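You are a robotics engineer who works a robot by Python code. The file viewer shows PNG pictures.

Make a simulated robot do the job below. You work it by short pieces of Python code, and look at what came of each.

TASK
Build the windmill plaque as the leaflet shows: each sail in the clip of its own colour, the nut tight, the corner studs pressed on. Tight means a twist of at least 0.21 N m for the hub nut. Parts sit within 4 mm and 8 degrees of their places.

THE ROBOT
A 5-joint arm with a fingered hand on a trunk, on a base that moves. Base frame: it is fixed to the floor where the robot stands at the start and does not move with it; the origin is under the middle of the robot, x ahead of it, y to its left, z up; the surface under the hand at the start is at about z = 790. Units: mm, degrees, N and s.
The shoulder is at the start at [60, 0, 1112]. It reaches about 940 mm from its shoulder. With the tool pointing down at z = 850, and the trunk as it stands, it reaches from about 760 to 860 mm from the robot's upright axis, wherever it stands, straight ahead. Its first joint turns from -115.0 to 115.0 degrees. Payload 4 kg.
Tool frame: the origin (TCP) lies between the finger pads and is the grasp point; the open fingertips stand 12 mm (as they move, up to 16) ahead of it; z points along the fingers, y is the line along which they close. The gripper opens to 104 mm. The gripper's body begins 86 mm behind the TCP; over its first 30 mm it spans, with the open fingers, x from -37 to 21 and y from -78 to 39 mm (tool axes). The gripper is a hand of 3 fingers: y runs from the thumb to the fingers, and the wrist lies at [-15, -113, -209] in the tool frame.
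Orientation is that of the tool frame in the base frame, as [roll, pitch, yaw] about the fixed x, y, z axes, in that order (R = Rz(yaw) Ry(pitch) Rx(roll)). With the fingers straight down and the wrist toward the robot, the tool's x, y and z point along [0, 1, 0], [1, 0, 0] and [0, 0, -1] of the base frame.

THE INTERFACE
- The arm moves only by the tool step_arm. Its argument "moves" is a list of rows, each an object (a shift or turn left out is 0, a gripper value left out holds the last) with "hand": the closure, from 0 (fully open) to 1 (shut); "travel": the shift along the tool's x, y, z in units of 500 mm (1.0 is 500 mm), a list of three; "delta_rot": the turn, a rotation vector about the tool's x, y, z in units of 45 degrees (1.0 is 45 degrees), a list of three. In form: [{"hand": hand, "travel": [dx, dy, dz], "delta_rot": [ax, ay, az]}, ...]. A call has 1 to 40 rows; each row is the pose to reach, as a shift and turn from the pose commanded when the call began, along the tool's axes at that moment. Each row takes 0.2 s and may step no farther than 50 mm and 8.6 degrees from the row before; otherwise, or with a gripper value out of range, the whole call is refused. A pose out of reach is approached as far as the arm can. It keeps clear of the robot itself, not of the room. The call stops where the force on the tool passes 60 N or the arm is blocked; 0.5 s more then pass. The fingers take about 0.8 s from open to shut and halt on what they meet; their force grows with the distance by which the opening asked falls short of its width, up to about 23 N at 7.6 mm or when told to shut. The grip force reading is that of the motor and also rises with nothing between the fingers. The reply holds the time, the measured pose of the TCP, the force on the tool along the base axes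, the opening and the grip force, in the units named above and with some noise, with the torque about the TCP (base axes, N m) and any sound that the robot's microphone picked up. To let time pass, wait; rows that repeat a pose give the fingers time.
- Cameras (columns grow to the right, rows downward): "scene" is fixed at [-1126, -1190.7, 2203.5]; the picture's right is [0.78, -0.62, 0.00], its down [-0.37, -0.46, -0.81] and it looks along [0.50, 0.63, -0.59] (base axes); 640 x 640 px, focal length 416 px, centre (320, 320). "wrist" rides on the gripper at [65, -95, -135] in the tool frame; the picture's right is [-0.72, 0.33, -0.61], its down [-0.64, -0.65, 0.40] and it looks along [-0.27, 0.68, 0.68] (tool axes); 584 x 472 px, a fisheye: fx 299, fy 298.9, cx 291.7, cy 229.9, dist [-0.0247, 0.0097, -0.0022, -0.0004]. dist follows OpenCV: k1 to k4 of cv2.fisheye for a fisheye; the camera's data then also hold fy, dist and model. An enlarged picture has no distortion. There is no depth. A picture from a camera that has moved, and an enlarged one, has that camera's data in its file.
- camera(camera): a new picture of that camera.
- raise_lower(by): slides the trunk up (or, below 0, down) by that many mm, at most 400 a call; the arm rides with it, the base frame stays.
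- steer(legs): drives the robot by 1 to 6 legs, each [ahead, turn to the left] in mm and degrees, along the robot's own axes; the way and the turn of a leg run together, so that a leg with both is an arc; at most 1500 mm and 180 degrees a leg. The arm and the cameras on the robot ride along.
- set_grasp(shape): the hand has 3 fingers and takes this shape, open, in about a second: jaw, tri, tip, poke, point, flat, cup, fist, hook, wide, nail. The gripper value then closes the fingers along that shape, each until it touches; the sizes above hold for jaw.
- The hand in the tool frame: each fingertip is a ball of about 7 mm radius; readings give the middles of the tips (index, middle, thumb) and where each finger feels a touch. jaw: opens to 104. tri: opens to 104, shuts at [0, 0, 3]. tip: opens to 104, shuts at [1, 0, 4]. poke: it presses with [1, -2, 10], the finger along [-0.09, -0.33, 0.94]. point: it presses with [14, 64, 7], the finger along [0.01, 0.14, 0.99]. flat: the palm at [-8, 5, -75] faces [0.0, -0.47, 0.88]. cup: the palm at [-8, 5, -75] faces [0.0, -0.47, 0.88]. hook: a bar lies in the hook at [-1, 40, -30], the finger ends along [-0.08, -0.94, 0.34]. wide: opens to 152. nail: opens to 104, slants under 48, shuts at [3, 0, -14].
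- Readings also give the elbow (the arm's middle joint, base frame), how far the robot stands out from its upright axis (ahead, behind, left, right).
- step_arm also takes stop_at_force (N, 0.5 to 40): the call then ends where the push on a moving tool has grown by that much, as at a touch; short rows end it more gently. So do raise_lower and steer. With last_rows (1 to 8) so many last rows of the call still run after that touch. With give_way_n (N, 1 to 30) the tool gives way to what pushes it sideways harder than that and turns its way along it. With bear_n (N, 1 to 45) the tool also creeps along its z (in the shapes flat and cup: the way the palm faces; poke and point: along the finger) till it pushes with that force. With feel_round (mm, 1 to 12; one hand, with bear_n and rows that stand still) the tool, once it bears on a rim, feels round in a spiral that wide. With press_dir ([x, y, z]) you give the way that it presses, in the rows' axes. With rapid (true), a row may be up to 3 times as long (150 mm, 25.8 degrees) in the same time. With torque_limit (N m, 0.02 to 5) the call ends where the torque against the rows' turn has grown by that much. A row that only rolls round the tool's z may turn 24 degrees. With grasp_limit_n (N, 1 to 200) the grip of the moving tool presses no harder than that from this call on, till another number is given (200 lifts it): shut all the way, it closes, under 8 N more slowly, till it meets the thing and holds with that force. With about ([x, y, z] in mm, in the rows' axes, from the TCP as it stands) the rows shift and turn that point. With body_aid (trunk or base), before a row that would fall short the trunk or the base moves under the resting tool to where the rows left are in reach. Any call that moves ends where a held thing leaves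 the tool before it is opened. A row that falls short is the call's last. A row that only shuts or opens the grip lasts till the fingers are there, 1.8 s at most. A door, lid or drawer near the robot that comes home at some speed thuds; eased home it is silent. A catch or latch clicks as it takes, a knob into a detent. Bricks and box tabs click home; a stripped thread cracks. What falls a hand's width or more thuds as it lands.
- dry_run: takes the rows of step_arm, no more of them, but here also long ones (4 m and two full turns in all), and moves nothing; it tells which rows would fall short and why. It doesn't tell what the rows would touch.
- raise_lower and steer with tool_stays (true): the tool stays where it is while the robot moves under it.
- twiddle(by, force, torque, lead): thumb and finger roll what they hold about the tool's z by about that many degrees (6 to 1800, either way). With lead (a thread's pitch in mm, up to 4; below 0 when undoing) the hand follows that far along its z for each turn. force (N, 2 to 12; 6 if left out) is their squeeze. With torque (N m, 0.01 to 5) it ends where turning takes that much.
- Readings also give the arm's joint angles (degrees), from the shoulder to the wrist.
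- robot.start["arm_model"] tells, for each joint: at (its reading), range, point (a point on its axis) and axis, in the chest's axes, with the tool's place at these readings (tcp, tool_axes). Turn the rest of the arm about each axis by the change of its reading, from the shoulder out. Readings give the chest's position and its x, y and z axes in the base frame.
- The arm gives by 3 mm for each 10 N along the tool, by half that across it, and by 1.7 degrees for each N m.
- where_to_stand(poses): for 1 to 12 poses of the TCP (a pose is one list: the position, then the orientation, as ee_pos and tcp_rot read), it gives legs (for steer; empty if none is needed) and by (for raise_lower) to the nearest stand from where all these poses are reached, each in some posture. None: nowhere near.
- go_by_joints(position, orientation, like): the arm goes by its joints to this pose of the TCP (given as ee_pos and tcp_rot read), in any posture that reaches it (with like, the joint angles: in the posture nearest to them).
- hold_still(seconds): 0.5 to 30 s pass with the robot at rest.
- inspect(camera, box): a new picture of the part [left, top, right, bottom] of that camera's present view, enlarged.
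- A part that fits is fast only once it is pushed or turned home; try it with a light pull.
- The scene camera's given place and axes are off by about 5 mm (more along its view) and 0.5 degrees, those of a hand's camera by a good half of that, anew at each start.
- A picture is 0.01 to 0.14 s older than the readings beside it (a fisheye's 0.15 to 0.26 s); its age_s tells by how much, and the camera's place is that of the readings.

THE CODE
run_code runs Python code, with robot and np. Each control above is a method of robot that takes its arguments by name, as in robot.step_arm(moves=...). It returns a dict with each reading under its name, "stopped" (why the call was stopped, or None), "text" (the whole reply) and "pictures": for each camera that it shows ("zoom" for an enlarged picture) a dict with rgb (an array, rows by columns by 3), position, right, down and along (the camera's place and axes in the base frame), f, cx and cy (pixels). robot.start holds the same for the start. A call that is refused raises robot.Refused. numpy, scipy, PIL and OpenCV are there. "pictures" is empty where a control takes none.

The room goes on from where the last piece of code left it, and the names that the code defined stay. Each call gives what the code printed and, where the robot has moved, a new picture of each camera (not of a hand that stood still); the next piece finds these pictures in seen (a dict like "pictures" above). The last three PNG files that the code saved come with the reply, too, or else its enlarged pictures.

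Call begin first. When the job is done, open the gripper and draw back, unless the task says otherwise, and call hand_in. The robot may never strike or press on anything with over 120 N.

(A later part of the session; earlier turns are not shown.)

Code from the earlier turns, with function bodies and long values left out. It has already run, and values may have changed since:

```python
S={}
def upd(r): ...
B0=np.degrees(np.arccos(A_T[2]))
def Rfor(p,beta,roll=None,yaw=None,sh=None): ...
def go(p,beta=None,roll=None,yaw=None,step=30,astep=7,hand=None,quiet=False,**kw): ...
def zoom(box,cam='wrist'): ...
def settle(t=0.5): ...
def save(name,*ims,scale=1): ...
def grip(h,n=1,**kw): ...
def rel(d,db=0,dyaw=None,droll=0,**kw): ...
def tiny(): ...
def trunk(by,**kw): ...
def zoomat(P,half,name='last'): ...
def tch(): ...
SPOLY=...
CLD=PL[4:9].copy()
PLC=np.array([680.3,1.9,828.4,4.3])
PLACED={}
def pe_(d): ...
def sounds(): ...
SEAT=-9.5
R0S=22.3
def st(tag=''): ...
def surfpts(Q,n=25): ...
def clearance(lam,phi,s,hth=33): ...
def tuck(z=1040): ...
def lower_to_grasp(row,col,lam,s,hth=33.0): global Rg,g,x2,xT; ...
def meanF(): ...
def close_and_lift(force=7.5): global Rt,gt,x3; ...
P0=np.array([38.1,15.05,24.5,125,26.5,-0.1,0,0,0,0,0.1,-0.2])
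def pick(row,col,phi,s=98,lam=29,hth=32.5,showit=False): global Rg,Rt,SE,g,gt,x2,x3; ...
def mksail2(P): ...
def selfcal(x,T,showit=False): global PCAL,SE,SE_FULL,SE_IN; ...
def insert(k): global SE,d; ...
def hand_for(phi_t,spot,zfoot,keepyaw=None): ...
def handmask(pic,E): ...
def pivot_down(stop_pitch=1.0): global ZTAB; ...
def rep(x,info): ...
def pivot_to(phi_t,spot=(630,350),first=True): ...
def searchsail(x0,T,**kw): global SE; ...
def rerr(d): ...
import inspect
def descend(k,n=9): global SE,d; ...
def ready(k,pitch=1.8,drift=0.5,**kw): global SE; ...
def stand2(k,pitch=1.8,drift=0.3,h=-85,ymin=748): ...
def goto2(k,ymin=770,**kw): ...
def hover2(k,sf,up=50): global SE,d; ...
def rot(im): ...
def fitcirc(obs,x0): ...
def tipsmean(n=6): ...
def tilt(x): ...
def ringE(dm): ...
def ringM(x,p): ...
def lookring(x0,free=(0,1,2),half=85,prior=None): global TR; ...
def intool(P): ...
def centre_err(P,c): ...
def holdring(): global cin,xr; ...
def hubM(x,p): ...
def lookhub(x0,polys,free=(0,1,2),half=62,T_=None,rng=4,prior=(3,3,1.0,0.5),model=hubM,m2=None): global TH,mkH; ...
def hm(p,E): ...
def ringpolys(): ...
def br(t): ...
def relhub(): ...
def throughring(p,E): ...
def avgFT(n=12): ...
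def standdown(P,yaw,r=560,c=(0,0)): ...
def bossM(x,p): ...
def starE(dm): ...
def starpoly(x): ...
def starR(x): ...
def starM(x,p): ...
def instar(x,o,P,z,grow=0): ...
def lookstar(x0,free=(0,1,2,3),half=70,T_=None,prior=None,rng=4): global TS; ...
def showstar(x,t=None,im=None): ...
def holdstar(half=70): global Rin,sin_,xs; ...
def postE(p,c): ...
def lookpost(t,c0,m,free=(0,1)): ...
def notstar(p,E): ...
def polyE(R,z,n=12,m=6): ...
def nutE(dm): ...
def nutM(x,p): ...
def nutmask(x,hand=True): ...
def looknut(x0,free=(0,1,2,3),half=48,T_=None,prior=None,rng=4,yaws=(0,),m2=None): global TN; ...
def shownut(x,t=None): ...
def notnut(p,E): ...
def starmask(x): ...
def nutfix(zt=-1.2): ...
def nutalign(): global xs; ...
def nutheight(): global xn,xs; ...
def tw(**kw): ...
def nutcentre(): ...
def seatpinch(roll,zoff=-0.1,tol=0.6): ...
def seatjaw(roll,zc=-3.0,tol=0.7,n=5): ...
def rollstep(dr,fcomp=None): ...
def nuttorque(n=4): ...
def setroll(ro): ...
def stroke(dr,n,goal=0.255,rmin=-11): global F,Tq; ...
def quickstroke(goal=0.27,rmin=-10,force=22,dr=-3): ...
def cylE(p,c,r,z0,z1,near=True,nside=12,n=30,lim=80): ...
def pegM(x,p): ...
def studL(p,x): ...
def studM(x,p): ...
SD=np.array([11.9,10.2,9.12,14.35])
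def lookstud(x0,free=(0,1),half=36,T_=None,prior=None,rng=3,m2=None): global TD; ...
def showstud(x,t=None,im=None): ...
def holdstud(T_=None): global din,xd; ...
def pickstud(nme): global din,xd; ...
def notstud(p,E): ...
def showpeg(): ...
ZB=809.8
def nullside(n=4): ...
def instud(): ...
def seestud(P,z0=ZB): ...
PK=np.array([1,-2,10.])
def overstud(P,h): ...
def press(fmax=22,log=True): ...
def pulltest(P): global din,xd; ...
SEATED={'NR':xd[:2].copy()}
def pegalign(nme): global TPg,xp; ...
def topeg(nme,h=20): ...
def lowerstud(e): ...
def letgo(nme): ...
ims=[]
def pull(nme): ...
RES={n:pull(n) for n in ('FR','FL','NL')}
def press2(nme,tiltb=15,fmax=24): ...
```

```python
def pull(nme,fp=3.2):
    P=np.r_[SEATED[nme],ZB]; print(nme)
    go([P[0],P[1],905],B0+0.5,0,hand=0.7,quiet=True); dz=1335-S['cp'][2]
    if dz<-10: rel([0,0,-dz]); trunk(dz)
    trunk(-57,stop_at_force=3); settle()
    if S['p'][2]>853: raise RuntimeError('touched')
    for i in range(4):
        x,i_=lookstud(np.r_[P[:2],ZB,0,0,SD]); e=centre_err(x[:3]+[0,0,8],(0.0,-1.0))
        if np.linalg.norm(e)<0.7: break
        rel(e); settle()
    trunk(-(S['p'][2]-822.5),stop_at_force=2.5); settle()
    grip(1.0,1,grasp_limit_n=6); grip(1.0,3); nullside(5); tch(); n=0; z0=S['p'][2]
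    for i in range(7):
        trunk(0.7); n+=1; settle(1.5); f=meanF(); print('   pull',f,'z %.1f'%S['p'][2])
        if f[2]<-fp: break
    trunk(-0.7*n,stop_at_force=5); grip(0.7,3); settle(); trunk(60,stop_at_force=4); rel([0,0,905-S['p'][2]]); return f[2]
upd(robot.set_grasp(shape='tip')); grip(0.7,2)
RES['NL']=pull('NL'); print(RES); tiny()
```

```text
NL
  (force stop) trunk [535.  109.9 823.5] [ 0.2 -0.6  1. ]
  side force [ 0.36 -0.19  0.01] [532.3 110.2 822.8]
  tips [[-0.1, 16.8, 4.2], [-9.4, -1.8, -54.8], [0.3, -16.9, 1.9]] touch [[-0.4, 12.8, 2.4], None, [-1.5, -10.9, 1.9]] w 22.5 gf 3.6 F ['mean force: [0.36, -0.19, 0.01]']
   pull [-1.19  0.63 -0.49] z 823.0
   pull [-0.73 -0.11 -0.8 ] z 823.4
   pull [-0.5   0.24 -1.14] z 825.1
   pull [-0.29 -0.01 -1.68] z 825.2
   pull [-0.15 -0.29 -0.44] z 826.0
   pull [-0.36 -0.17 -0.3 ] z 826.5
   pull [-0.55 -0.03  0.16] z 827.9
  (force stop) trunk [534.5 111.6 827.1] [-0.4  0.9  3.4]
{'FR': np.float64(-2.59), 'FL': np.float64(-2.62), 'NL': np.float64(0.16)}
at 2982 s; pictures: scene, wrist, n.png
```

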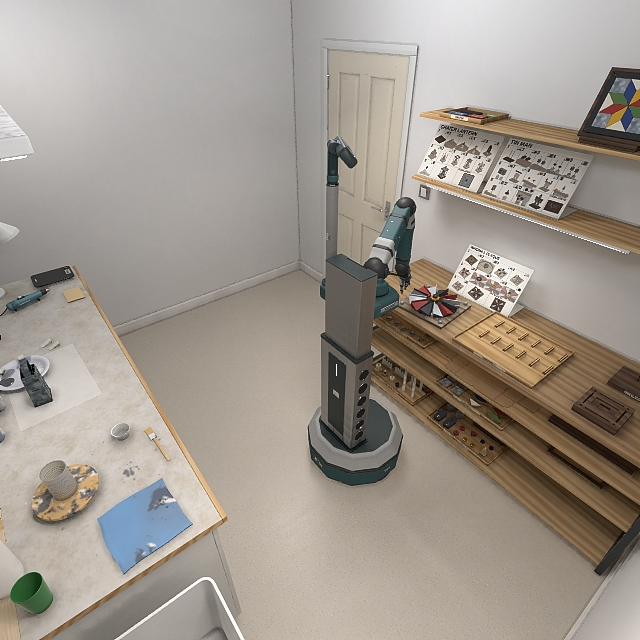

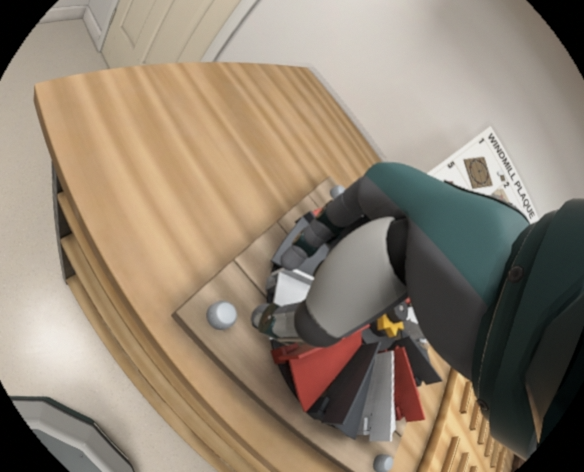

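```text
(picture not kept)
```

```python
def pull(nme,fp=3.2,lift=5):
    P=np.r_[SEATED[nme],ZB]; print(nme)
    go([P[0],P[1],905],B0+0.5,0,hand=0.7,quiet=True); dz=1335-S['cp'][2]
    if dz<-10: rel([0,0,-dz]); trunk(dz)
    trunk(-57,stop_at_force=3); settle()
    if S['p'][2]>853: raise RuntimeError('touched')
    for i in range(4):
        x,i_=lookstud(np.r_[P[:2],ZB,0,0,SD]); e=centre_err(x[:3]+[0,0,8],(0.0,-1.0))
        if np.linalg.norm(e)<0.7: break
        rel(e); settle()
    trunk(-(S['p'][2]-821.8),stop_at_force=3); settle(); trunk(0.3)
    grip(1.0,1,grasp_limit_n=6); grip(1.0,3); nullside(5); tch(); n=0
    box=[235,255,315,335]; a=zoom(box)['rgb']; fs=[]
    for i in range(int(lift)):
        trunk(1.0); n+=1; settle(1.0); f=meanF(); fs.append(f[2])
        if f[2]<-fp: break
    b=zoom(box)['rgb']; print('   pull',fs,'lift',n,S['r'].get('touch'))
    trunk(-1.0*n,stop_at_force=4); grip(0.7,3); settle(); trunk(60,stop_at_force=4); rel([0,0,905-S['p'][2]]); return a,b
a,b=pull('NL'); save('a.png',a,b)
```

```text
NL
  side force [ 0.46 -0.42  0.68] [535.  110.2 822.7]
  tips [[-0.4, 14.0, 3.3], [-8.0, -3.4, -53.7], [-0.5, -20.7, 3.2]] touch [[1.2, 11.5, 6.5], None, [0.0, -14.2, 1.4]] w 18.4 gf 3.6 F []
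   pull [np.float64(-2.33), np.float64(-4.39)] lift 2 [[-1.0, 10.0, 3.0], None, [-1.2, -14.1, 2.6]]
at 3016 s; pictures: scene, wrist, a.png
```

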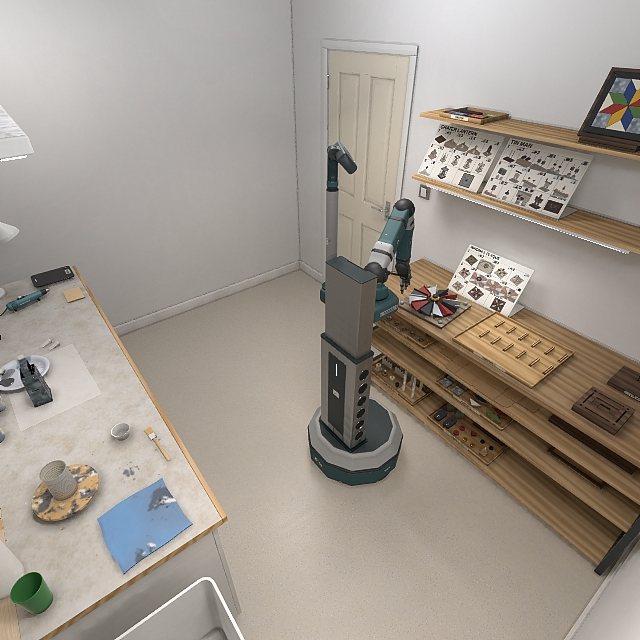

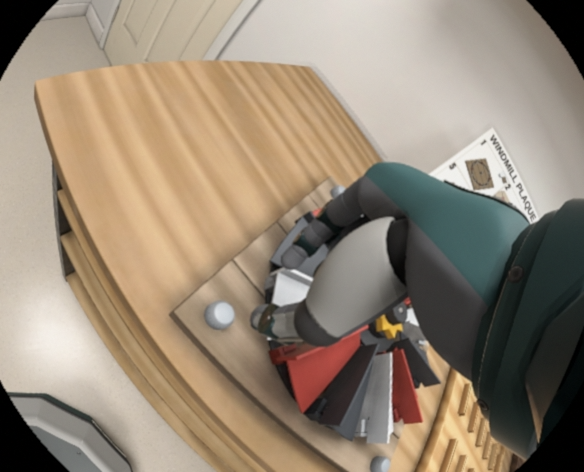

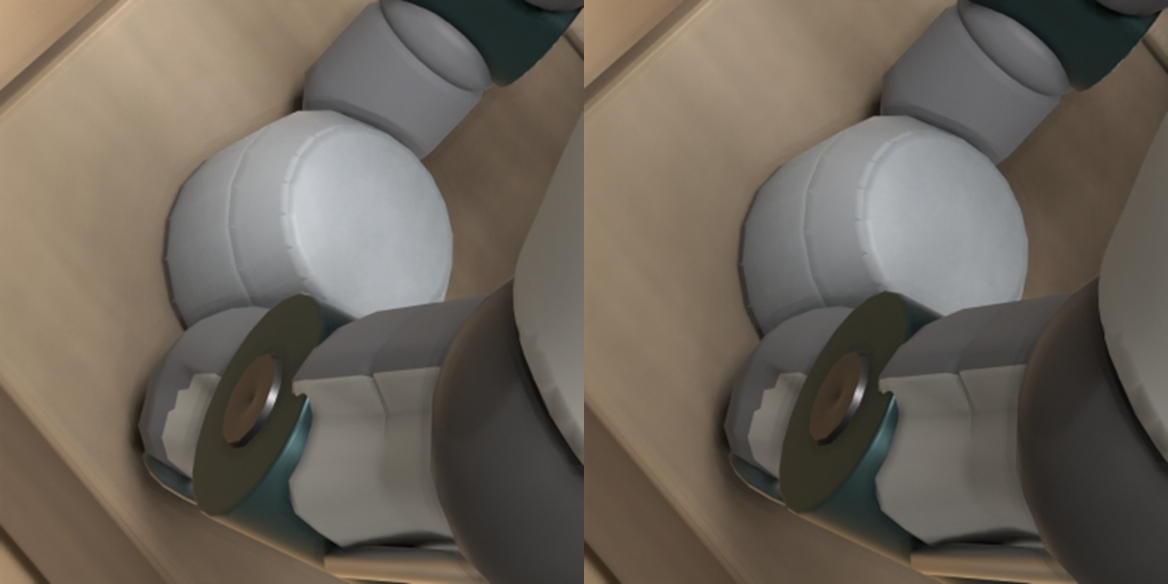

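```python
grip(0.7,1,grasp_limit_n=200); upd(robot.set_grasp(shape='poke')); settle()
def press3(nme,tiltb=4):
    P=np.r_[SEATED[nme],ZB]; print(nme); b=B0+tiltb
    go([P[0],P[1],905],b,0,quiet=True); dz=1320-S['cp'][2]
    if dz<-10: rel([0,0,-dz]); trunk(dz)
    tipc=np.array([1.8,-0.4,2.8]); R=Rfor(P+[0,0,25],b,0)
    go(np.r_[P[:2],ZB+15.4+7.5+38]-R@tipc,b,0,quiet=True); trunk(-24,stop_at_force=3); settle()
    if S['r']['stopped'] or S['r'].get('touch'): raise RuntimeError('touched')
    for i in range(3):
        x=seestud(P); e=x[:2]-(S['p']+S['R']@tipc)[:2]
        if np.linalg.norm(e)<1.3: break
        rel([e[0],e[1],0]); settle()
    trunk(-20,stop_at_force=2); settle(); print('   touch',S['r'].get('touch'))
    for dz in (6,3):
        trunk(-dz); sounds(); print('   F',S['F'],S['r']['fingertips'][0],S['r'].get('touch'))
        if S['F'][2]>18 or np.hypot(*S['F'][:2])>12: break
    settle(); sounds(); print('   held',meanF())
    trunk(30); settle(); x=seestud(P); SEATED[nme]=x[:2].copy(); im=TD[0]['rgb'].copy(); trunk(30); rel([0,0,905-S['p'][2]]); return im
ims=[press3('FL'),press3('FR')]; save('a.png',*ims)
```

```text
FL
  stud [795.85 130.83 810.87  -0.24  -0.57] 129
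  stud [797.26 130.57 812.25  -0.38  -0.58] 129
  (force stop) trunk [796.3 130.3 836.9] [ 0.9 -0.1  0.3]
   touch [[1.4, 2.3, 10.0], None, None]
   F [ 1.6 -0.1  9.1] [2.0, 0.6, 2.7] [[1.0, 2.2, 9.7], None, None]
   F [ 0.9 -0.2 13.3] [1.6, -2.5, 1.9] [[0.8, 0.9, 9.2], None, None]
   held [ 0.26 -0.71 13.1 ]
  stud [797.41 129.96 810.73  -0.22  -0.54] 132
FR
  stud [ 819.36 -131.98  811.05   -0.51   -0.49] 137
  stud [ 819.35 -131.51  810.33   -0.44   -0.4 ] 138
  (force stop) trunk [ 817.9 -133.7  837.5] [-0.2 -0.1 -0.3]
   touch [[2.5, 1.3, 9.8], None, None]
   F [ 0.7 -0.3  8.2] [1.8, -0.5, 2.8] [[2.0, 1.8, 9.8], None, None]
   F [-0.6  0.  15.7] [1.8, -0.5, 2.8] [[1.9, 1.7, 9.2], None, None]
   held [-1.08  0.63 15.38]
  stud [ 818.29 -131.72  811.52   -0.38   -0.41] 148
at 3046 s; pictures: scene, wrist, a.png
```

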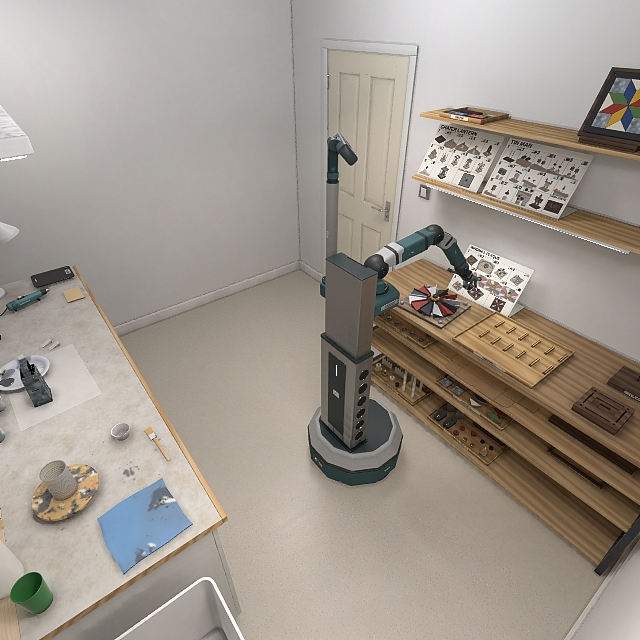

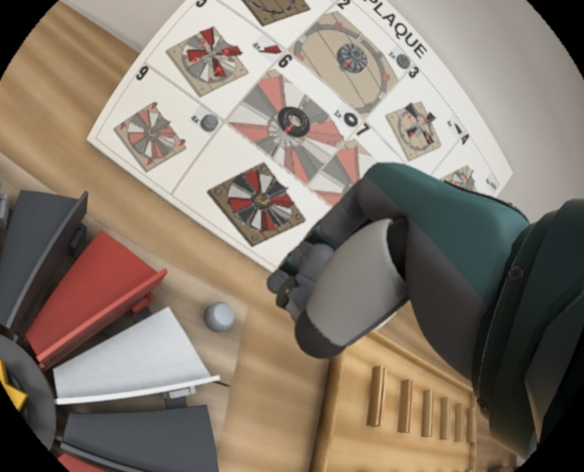

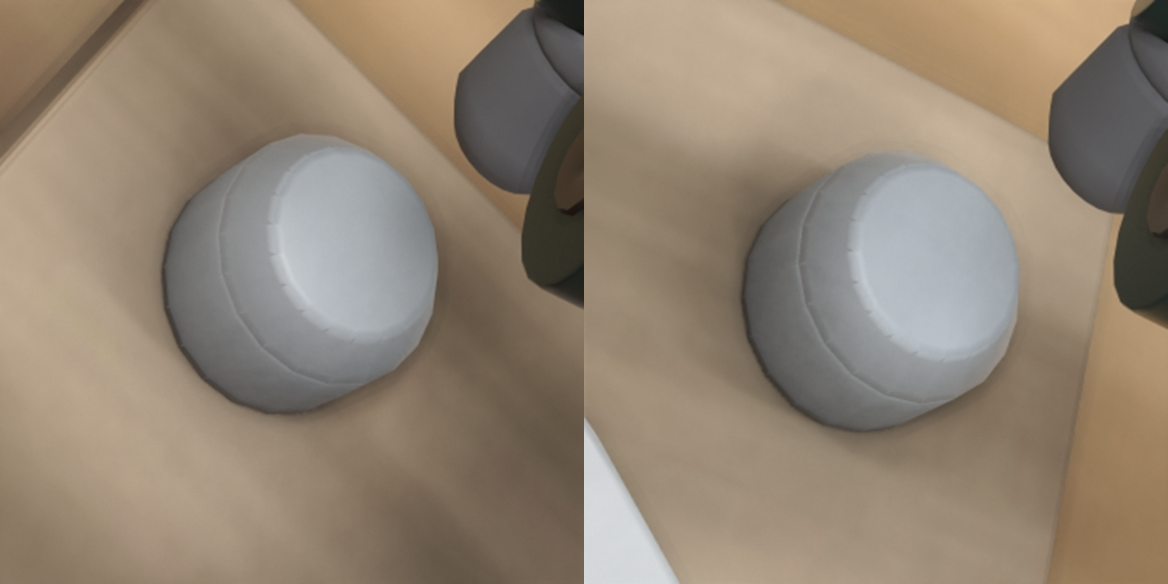

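```python
src=inspect.getsource(press3).replace('for dz in (6,3):','for dz in (7,4,2,2,2):').replace("S['F'][2]>18","S['F'][2]>20")
exec(src)
press3('FR'); press3('FL')
upd(robot.set_grasp(shape='tip')); grip(0.7,2)
a,b=pull('FL',fp=3.0); c,d_=pull('FR',fp=3.0); save('a.png',a,b,c,d_,scale=0.7)
```

```text
FR
  stud [ 818.74 -131.8   810.96    0.71    1.04] 118
  stud [ 817.12 -132.84  811.25   -0.51   -0.41] 140
  (force stop) trunk [ 817.5 -133.9  836.9] [-0.1  0.4  0.4]
   touch [[2.3, 1.0, 10.1], None, None]
   F [-0.7  0.2 10.7] [2.4, -1.8, 2.3] [[1.1, 0.6, 8.4], None, None]
   F [-0.7  0.9 17.3] [2.4, -1.8, 2.3] [[0.5, 0.2, 9.7], None, None]
   F [-0.6  2.4 17. ] [3.0, -1.2, 2.3] [[0.4, 0.9, 8.9], None, None]
   F [-2.8  2.3 21.9] [2.4, -1.2, 3.0] [[1.1, 2.6, 10.5], None, None]
   held [-2.96  2.09 22.37]
  stud [ 819.26 -132.14  809.95   -0.9    -0.8 ] 110
FL
  stud [797.35 131.61 811.8   -0.28  -0.49] 132
  stud [796.59 131.63 811.19  -0.28  -0.47] 129
  (force stop) trunk [797.1 128.7 837.9] [ 0.6  0.1 -0.8]
   touch [[0.6, 2.8, 10.3], None, None]
   F [ 0.5  0.5 11.4] [1.8, -0.9, 3.0] [[1.4, 2.2, 10.0], None, None]
   F [ 0.9 -1.4 16.3] [3.0, -3.0, 2.7] [[1.2, 0.7, 9.0], None, None]
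   F [-1.1 -0.3 20.4] [2.5, -1.8, 1.6] [[0.8, 1.0, 9.0], None, None]
   held [-1.29 -0.31 20.63]
  stud [797.69 130.79 812.81  -0.36  -0.64] 129
FL
  side force [-0.02  0.17 -0.11] [797.1 132.9 823. ]
  tips [[0.9, 14.8, 4.3], [-8.3, -1.9, -58.9], [0.5, -17.2, 2.3]] touch [[1.1, 10.8, 3.8], None, [-1.1, -14.0, 3.2]] w 19.3 gf 6.4 F ['mean force: [-0.02, 0.17, -0.11]']
   pull [np.float64(-1.9), np.float64(-3.37)] lift 2 [[-0.2, 10.1, 3.6], None, [-0.8, -12.7, 2.2]]
FR
  side force [-0.13 -0.02 -0.05] [ 819.1 -131.6  823.9]
  tips [[-0.2, 14.4, 4.6], [-8.4, -3.5, -59.0], [0.5, -18.0, 3.3]] touch [[-0.4, 11.2, 2.2], None, [-1.2, -12.2, 2.7]] w 19.2 gf 6.4 F ['mean force: [-0.13, -0.02, -0.05]']
   pull [np.float64(0.01), np.float64(-0.78), np.float64(0.66), np.float64(1.44), np.float64(0.38)] lift 5 [[0.5, 10.0, 6.5], None, [0.8, -10.8, 6.1]]
  (force stop) trunk [ 818.6 -133.3  828.7] [0.1 0.6 1.6]
at 3135 s; pictures: scene, wrist, a.png
```

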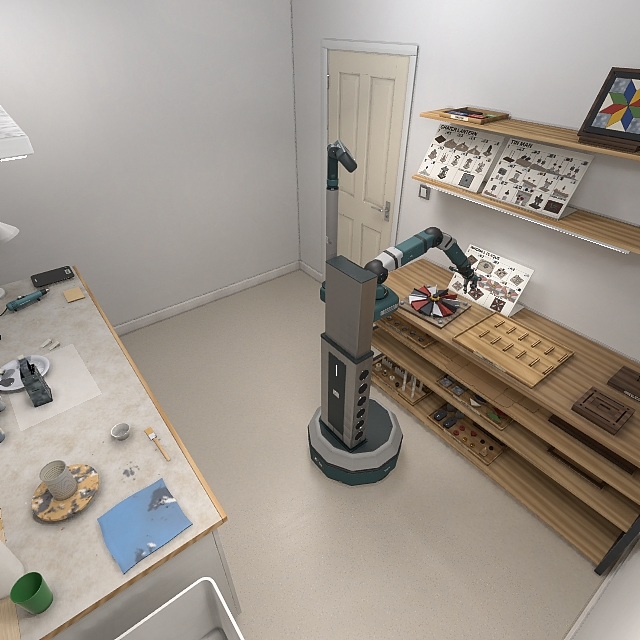

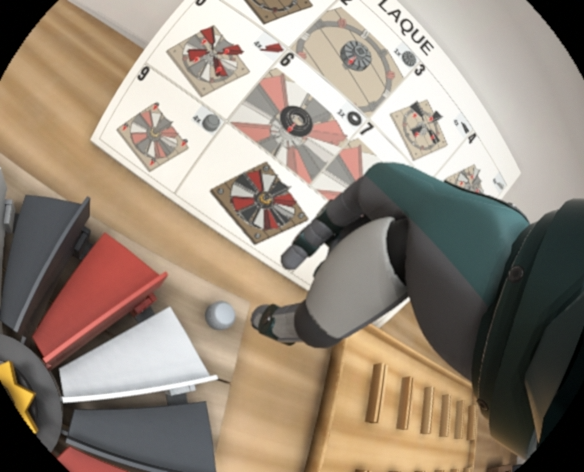

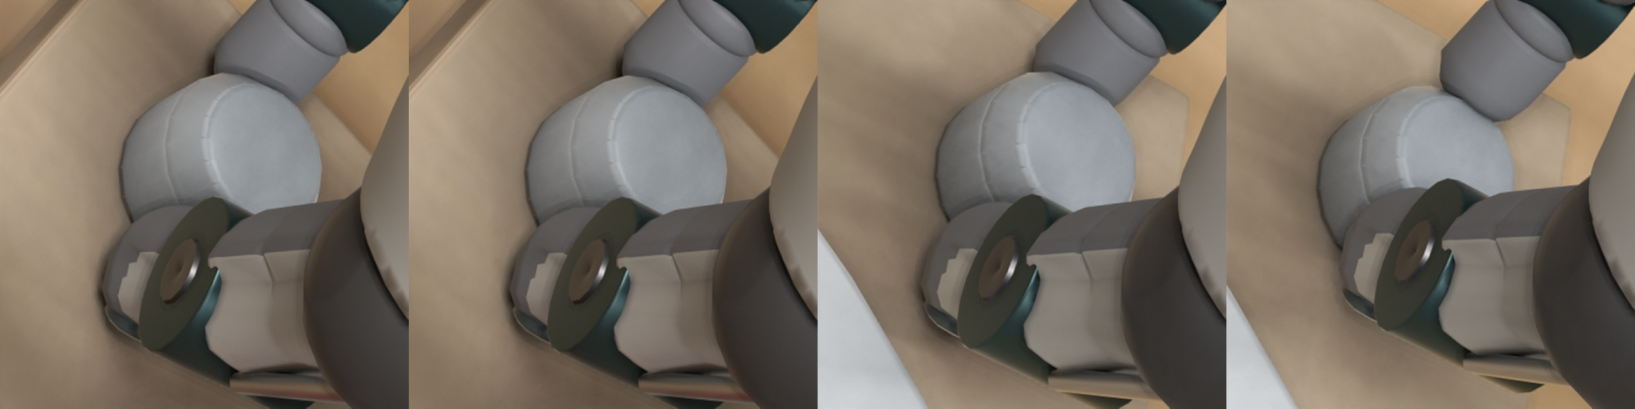

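```python
print(P0,SEAT,R0S,CLD)
PLC=np.array([677.0,-11.0,PLC[2],4.6]) if len(PLC)==4 else PLC; print(PLC)
grip(0.87,1); go([700,-60,1000],B0,0,quiet=True); go([745,-95,1010],B0-12,0); settle()
t=zoomat(np.r_[PLC[:2],835],150,'ov1'); save('a.png',t,scale=1.6)
```

```text
[ 38.1   15.05  24.5  125.    26.5   -0.1    0.     0.     0.     0.     0.1   -0.2 ] -9.5 22.3 [119.   135.   138.86   6.81   2.08]
[677.  -11.  828.4   4.6]
go t 3139.0 p [ 746.6  -95.  1012.2] abr [-5.15 24.7  -0.05 -0.02] F [ 0.8 -0.1  0.9] T [-0.03  0.06 -0.01] w 15.5 gf 0.0 q [ 4.5 49.  81.3 25.   0. ] base [ 47.9 -51.6  -0.7] cz 1247.4
at 3139 s; pictures: scene, wrist, a.png
```

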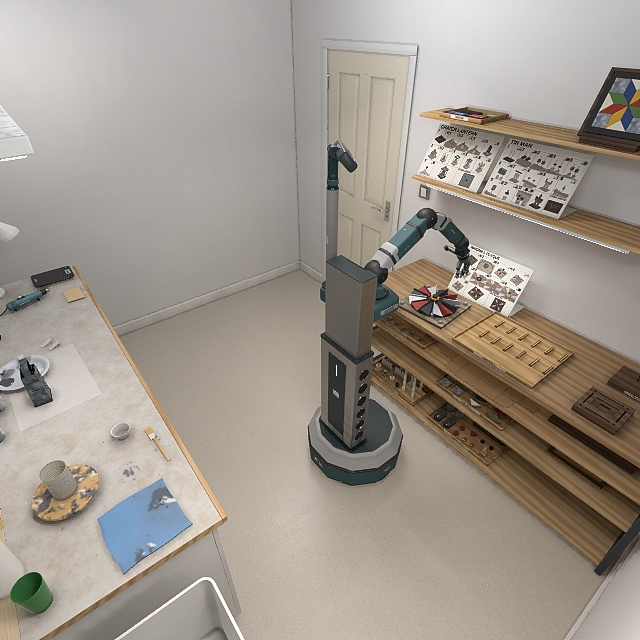

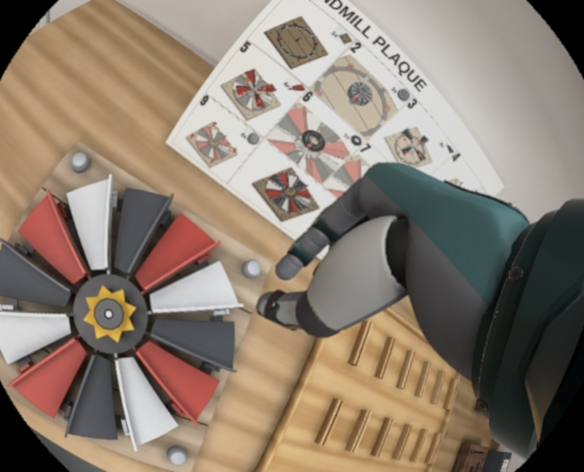

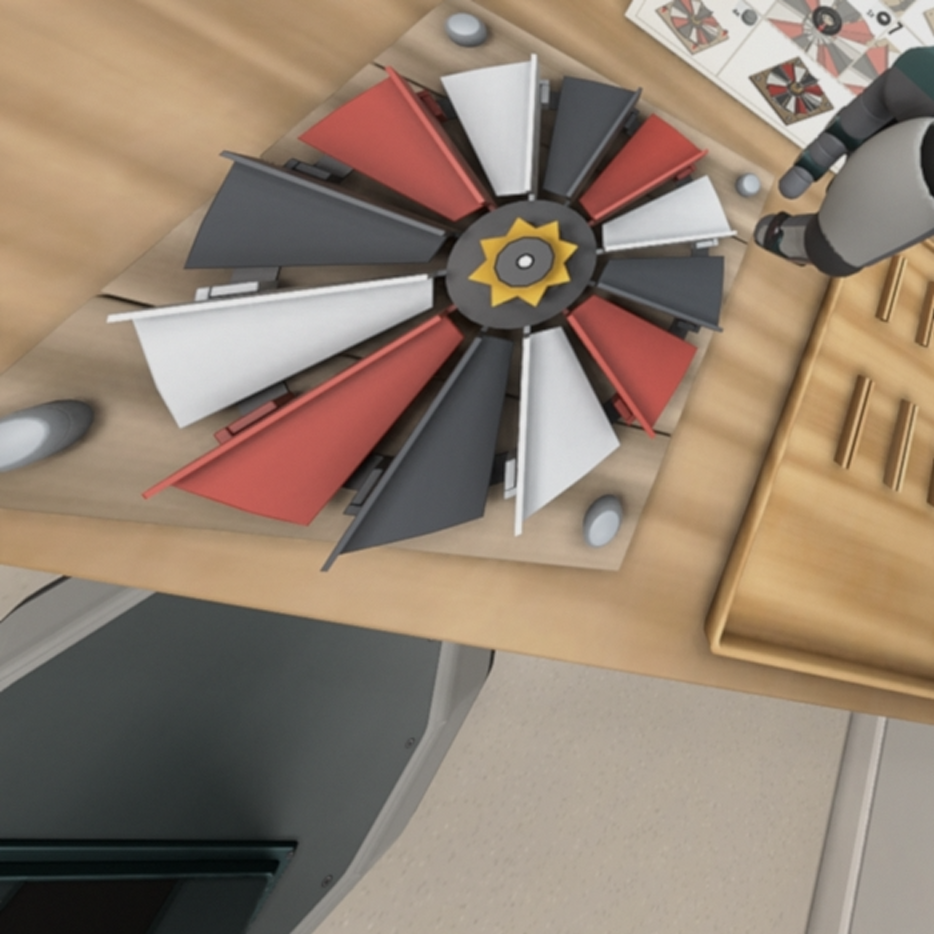

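```python
import inspect as I
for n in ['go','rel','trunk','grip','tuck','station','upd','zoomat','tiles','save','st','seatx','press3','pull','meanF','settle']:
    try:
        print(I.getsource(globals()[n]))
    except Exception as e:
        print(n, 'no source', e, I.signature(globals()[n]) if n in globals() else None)
r=robot.hold_still(seconds=0.5)
print(r['text'])
a=robot.camera(camera='wrist'); b=robot.camera(camera='scene')
from PIL import Image
Image.fromarray(a['pictures']['wrist']['rgb']).save('w.png')
Image.fromarray(b['pictures']['scene']['rgb']).save('s.png')
```

```text
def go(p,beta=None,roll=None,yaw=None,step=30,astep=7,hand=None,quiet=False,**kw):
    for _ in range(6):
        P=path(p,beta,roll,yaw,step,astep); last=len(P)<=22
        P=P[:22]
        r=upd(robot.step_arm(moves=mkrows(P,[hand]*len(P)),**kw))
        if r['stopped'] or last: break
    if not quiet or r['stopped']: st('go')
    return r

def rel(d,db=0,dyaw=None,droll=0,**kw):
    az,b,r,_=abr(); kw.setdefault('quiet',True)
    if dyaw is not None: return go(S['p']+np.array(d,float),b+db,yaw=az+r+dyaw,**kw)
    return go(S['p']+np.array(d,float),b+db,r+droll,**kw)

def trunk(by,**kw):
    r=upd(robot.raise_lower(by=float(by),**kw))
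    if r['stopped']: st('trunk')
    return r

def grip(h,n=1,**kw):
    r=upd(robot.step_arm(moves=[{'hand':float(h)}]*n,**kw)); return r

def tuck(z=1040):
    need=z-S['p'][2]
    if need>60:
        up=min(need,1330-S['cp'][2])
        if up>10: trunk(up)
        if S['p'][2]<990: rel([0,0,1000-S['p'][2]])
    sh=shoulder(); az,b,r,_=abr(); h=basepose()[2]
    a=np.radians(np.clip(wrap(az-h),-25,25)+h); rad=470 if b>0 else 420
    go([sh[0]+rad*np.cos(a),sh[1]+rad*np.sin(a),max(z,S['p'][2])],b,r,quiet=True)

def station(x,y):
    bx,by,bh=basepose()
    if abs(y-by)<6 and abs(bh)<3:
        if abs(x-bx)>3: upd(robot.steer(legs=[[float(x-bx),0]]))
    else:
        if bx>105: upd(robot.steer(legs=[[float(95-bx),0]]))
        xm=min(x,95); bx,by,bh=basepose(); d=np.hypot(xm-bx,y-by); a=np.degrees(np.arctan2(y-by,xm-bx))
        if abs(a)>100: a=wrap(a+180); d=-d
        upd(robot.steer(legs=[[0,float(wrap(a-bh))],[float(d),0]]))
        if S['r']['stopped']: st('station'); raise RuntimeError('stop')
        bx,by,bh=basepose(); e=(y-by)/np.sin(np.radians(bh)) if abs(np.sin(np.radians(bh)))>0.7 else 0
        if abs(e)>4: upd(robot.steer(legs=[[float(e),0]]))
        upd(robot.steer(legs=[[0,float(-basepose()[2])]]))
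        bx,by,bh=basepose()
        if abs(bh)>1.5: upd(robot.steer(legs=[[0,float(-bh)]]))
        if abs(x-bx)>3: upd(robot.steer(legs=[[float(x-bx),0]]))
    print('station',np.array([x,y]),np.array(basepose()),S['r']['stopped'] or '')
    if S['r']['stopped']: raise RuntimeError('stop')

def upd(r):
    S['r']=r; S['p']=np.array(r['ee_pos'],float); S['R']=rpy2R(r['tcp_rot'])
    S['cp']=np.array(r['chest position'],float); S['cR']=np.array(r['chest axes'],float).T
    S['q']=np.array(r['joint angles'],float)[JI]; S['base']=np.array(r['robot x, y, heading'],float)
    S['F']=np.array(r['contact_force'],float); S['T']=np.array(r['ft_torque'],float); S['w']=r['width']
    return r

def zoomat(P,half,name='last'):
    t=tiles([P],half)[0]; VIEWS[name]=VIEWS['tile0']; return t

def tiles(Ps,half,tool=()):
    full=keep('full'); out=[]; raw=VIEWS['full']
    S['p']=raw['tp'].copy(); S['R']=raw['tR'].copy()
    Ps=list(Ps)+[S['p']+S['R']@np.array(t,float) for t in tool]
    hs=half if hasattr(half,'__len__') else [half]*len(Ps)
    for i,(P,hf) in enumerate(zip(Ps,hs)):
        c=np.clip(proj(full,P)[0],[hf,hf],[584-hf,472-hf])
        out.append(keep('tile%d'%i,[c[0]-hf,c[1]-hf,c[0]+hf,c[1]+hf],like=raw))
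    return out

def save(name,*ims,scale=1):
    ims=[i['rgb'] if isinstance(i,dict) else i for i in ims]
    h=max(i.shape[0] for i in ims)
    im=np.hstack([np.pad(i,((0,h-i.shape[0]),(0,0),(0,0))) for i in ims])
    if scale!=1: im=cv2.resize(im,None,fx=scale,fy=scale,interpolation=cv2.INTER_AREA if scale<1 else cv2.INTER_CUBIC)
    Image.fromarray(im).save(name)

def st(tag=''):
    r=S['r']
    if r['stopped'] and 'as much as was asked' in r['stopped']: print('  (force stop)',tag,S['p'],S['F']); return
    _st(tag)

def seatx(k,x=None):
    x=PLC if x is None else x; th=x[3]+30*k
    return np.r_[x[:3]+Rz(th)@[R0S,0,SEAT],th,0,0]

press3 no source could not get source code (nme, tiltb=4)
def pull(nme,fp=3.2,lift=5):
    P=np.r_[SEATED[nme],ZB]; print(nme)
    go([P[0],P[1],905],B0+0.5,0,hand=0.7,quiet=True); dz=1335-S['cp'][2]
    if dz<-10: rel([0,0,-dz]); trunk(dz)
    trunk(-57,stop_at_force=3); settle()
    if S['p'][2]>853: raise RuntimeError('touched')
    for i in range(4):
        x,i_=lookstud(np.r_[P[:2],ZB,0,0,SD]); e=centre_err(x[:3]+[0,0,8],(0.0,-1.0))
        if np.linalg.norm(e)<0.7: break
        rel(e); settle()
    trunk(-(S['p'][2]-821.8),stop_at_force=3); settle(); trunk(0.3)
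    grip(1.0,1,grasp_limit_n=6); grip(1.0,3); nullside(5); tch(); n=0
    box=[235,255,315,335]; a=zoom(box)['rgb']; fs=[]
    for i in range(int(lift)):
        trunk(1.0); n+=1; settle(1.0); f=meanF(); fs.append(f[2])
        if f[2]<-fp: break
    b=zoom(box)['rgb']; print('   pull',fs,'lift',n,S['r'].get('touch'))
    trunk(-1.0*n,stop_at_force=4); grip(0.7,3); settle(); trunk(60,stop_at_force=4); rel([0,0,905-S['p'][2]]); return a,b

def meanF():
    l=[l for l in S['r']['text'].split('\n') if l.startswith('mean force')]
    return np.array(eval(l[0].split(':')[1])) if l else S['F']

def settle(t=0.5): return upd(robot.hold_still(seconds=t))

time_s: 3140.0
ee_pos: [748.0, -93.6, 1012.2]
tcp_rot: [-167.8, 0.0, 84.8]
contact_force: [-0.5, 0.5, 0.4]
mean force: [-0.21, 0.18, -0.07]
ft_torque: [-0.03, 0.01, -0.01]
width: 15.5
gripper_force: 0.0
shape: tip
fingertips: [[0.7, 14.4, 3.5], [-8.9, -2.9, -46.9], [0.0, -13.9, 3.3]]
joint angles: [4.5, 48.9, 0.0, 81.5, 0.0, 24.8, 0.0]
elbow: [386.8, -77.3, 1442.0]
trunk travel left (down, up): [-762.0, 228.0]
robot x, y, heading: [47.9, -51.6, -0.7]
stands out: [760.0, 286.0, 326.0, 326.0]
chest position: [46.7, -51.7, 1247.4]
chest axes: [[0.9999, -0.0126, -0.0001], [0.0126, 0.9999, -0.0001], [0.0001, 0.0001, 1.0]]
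at 3140 s; pictures: scene, wrist, w.png, s.png
```

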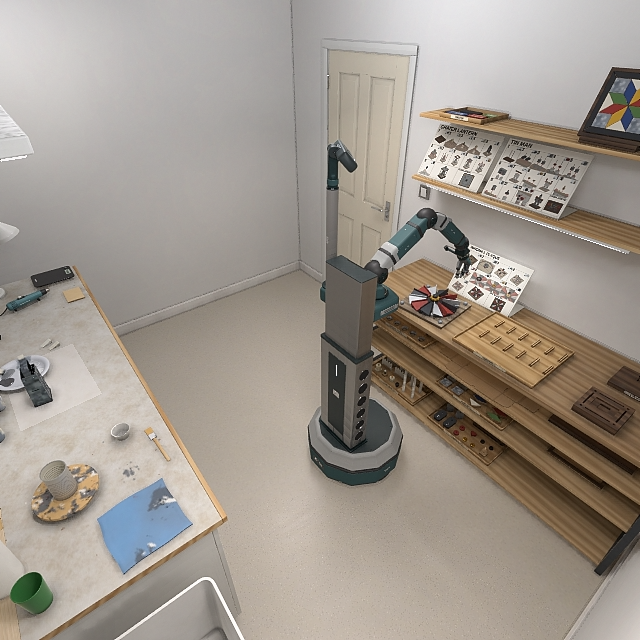

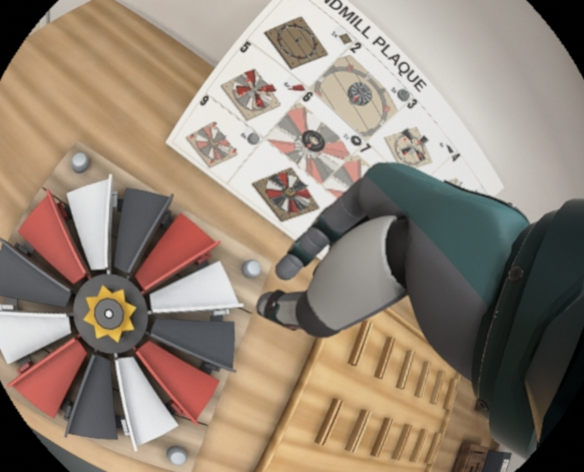

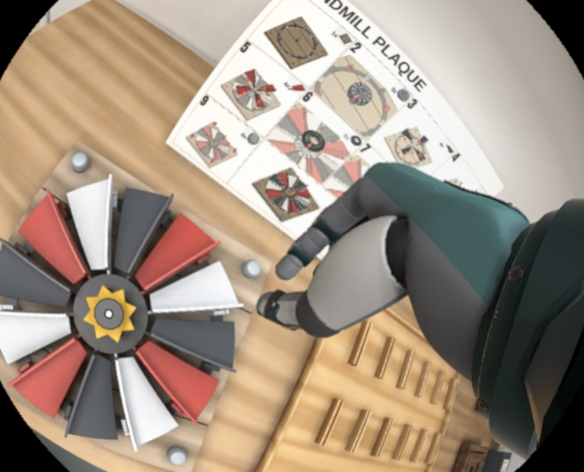

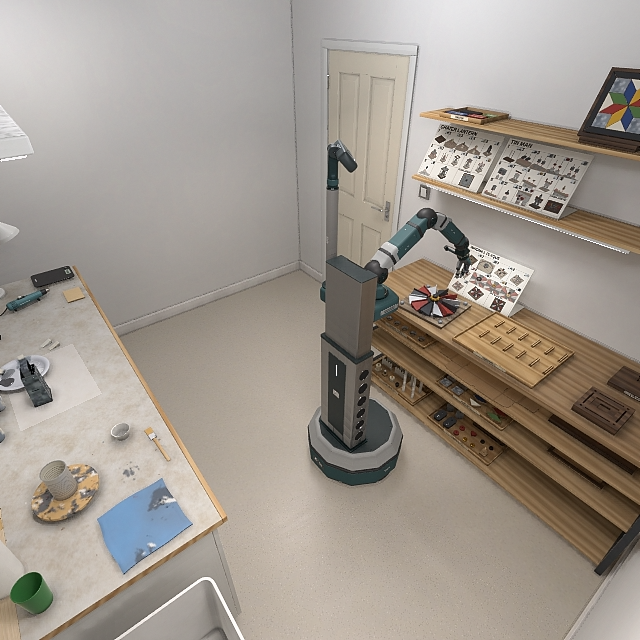

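```python
a=robot.inspect(camera='wrist',box=[165,10,425,270])['pictures']['zoom']['rgb']
b=robot.inspect(camera='wrist',box=[240,150,330,240])['pictures']['zoom']['rgb']
c=robot.inspect(camera='wrist',box=[0,170,290,460])['pictures']['zoom']['rgb']
save('a.png',a); save('b.png',b); save('c.png',c)
```

```text
at 3140 s; pictures: a.png, b.png, c.png
```

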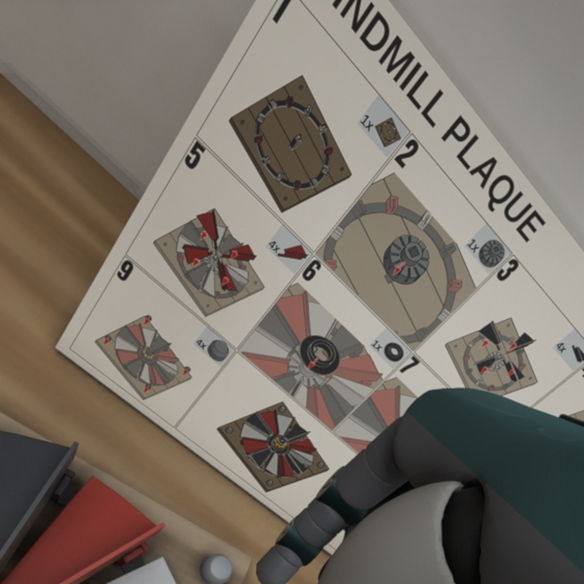

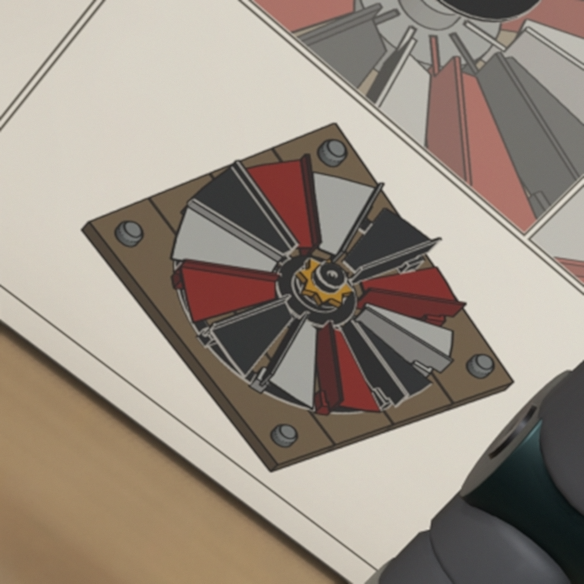

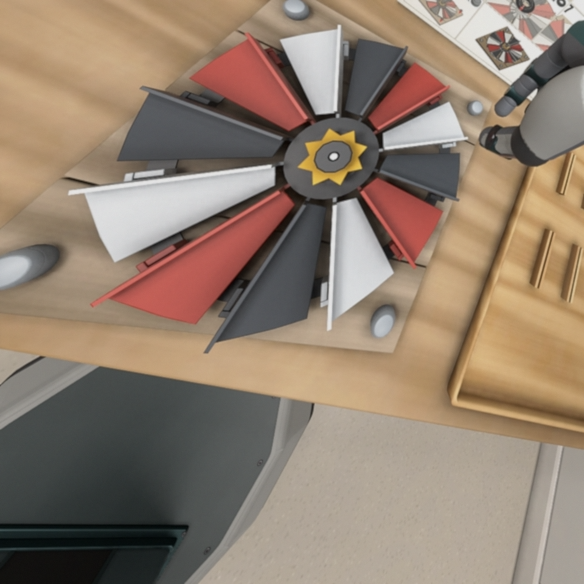

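```python
print(SD, SPOLY, PLC)
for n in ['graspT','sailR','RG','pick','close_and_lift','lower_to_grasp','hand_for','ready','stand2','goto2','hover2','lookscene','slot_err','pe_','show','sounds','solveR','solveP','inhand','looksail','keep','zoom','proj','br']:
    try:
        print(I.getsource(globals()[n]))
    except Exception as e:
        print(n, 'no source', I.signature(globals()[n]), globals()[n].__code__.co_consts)
print({k:pe_(v) for k,v in PLACED.items()})
```

```text
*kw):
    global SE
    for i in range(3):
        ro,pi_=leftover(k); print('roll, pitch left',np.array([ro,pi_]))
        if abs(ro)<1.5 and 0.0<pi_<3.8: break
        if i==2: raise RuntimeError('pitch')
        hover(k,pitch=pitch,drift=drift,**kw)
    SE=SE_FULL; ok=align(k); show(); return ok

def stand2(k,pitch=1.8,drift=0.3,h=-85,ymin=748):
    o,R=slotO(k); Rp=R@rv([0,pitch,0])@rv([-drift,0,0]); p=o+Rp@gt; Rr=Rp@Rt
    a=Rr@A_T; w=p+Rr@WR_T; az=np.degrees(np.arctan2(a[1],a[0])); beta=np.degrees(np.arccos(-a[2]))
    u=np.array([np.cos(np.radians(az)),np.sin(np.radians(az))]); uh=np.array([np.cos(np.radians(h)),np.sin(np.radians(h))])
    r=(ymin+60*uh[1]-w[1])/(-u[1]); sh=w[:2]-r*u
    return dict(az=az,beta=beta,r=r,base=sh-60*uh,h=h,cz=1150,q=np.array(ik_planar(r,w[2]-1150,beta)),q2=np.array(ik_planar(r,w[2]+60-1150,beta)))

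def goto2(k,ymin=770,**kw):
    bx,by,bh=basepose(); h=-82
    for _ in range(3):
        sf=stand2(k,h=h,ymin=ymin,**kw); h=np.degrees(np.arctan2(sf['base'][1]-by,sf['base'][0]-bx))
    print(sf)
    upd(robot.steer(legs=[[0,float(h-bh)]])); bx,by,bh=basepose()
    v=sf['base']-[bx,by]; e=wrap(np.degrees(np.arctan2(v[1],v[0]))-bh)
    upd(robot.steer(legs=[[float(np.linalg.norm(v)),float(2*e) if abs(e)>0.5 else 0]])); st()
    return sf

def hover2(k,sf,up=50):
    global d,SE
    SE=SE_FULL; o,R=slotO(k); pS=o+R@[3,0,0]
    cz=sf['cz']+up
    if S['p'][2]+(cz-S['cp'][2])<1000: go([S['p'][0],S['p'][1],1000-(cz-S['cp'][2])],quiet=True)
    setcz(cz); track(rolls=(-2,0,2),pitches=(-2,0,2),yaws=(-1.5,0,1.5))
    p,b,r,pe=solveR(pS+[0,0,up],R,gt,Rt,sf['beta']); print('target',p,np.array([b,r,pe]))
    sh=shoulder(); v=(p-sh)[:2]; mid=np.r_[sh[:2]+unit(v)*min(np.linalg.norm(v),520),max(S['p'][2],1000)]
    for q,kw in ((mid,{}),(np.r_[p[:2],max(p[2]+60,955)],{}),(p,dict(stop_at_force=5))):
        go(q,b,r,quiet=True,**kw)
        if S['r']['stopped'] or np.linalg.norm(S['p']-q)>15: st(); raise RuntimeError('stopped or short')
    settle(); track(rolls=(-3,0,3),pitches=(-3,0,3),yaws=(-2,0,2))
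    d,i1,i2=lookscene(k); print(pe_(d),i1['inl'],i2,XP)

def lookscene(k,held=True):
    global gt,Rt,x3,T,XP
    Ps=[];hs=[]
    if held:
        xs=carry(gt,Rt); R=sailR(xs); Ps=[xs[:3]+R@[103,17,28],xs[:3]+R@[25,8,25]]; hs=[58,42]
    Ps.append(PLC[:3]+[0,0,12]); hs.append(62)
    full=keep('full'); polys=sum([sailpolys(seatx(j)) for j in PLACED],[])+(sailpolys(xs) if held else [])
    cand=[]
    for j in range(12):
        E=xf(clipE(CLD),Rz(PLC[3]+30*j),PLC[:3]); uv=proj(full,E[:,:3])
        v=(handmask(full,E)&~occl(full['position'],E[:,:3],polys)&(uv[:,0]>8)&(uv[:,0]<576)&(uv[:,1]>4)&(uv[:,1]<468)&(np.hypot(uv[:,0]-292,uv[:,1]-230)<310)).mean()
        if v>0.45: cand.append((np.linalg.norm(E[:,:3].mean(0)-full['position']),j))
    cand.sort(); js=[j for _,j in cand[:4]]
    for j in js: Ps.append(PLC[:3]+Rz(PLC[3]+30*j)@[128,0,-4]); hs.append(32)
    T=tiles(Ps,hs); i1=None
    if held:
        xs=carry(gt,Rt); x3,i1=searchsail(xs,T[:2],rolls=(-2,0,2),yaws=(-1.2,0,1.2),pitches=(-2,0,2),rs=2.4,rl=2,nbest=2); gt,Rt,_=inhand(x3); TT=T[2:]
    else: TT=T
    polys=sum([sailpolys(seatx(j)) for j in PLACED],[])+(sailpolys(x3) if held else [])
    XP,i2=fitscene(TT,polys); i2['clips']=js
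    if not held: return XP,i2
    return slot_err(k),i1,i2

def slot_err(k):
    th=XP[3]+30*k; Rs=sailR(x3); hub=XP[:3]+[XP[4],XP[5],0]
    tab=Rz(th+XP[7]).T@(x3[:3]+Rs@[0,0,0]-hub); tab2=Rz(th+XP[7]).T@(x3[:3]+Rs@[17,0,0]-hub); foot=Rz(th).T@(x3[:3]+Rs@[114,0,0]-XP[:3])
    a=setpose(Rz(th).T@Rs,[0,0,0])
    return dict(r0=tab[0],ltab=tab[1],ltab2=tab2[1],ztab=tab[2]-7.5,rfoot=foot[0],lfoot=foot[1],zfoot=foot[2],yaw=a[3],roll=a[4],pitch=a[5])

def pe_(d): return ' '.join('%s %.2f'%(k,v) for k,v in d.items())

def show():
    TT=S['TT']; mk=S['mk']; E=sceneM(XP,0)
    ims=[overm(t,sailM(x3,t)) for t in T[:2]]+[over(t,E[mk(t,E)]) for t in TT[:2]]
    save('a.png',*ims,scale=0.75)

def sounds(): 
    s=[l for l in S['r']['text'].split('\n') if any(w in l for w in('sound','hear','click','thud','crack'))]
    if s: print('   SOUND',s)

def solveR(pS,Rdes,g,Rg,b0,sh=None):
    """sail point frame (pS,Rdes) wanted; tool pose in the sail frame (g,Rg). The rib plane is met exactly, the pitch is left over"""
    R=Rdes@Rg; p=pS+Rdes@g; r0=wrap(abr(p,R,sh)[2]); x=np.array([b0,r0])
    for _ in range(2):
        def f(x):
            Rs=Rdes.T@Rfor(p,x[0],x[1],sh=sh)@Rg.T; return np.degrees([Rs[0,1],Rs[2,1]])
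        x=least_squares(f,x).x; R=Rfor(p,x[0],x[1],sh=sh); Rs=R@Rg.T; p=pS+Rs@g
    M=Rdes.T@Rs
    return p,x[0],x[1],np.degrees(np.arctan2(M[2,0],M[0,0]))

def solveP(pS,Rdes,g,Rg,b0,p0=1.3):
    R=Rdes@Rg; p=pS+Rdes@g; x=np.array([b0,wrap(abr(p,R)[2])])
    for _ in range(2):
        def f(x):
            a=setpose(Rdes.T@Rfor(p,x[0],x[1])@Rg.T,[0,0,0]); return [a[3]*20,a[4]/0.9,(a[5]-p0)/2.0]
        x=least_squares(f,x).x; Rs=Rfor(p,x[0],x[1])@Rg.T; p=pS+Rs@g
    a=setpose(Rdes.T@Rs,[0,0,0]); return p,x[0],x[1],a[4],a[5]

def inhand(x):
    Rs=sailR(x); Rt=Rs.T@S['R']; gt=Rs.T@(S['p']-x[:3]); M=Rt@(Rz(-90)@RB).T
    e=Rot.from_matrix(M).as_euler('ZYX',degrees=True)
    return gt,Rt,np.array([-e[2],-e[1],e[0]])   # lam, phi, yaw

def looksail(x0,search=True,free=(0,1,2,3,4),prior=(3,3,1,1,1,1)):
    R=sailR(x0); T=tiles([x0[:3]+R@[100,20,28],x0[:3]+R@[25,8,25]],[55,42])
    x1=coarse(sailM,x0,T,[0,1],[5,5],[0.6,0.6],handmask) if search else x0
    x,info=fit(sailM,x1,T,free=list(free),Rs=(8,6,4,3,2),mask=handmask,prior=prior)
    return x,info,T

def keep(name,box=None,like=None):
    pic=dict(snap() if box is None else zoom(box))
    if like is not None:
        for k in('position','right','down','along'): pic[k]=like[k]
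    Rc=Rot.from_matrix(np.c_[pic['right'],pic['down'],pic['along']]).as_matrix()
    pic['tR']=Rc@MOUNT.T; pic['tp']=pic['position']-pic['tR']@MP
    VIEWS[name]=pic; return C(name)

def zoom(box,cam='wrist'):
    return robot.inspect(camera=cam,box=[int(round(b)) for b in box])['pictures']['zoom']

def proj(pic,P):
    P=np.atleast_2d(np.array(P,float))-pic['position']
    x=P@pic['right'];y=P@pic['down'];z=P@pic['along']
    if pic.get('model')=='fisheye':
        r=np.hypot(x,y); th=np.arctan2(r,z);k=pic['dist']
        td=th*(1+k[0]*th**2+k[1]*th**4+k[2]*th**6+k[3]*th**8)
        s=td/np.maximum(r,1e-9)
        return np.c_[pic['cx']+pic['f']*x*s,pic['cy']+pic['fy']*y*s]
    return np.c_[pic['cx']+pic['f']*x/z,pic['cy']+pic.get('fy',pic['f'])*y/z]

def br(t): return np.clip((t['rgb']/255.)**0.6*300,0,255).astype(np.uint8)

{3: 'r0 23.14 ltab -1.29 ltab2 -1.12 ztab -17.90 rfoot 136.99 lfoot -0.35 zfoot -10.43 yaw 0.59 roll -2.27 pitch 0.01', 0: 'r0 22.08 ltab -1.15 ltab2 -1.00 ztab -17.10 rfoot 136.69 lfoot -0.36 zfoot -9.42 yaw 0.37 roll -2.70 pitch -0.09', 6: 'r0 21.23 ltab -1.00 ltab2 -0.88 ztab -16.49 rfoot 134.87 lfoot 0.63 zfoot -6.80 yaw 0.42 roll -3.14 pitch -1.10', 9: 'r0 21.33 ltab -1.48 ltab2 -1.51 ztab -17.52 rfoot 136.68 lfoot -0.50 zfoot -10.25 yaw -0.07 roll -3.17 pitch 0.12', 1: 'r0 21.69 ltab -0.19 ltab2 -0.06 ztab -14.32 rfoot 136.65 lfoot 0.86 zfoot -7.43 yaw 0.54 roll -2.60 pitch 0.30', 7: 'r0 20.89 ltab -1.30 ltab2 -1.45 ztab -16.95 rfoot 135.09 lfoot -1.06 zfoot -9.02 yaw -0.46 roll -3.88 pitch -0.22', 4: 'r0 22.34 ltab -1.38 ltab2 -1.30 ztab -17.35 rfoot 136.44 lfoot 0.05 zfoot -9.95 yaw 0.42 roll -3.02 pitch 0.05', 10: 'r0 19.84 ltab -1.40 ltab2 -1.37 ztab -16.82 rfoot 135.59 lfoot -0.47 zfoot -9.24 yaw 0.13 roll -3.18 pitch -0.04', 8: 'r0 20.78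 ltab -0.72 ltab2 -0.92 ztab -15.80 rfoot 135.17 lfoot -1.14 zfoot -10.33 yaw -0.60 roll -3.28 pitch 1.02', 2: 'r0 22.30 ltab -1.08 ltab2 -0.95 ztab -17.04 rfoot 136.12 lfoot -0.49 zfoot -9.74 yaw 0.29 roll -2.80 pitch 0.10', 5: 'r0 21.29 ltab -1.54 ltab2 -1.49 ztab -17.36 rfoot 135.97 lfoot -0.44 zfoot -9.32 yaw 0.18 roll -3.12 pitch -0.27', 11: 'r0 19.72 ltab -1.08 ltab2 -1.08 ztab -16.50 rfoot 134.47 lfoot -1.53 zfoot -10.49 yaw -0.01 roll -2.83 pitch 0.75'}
at 3140 s; pictures: none, as the robot has not moved
```

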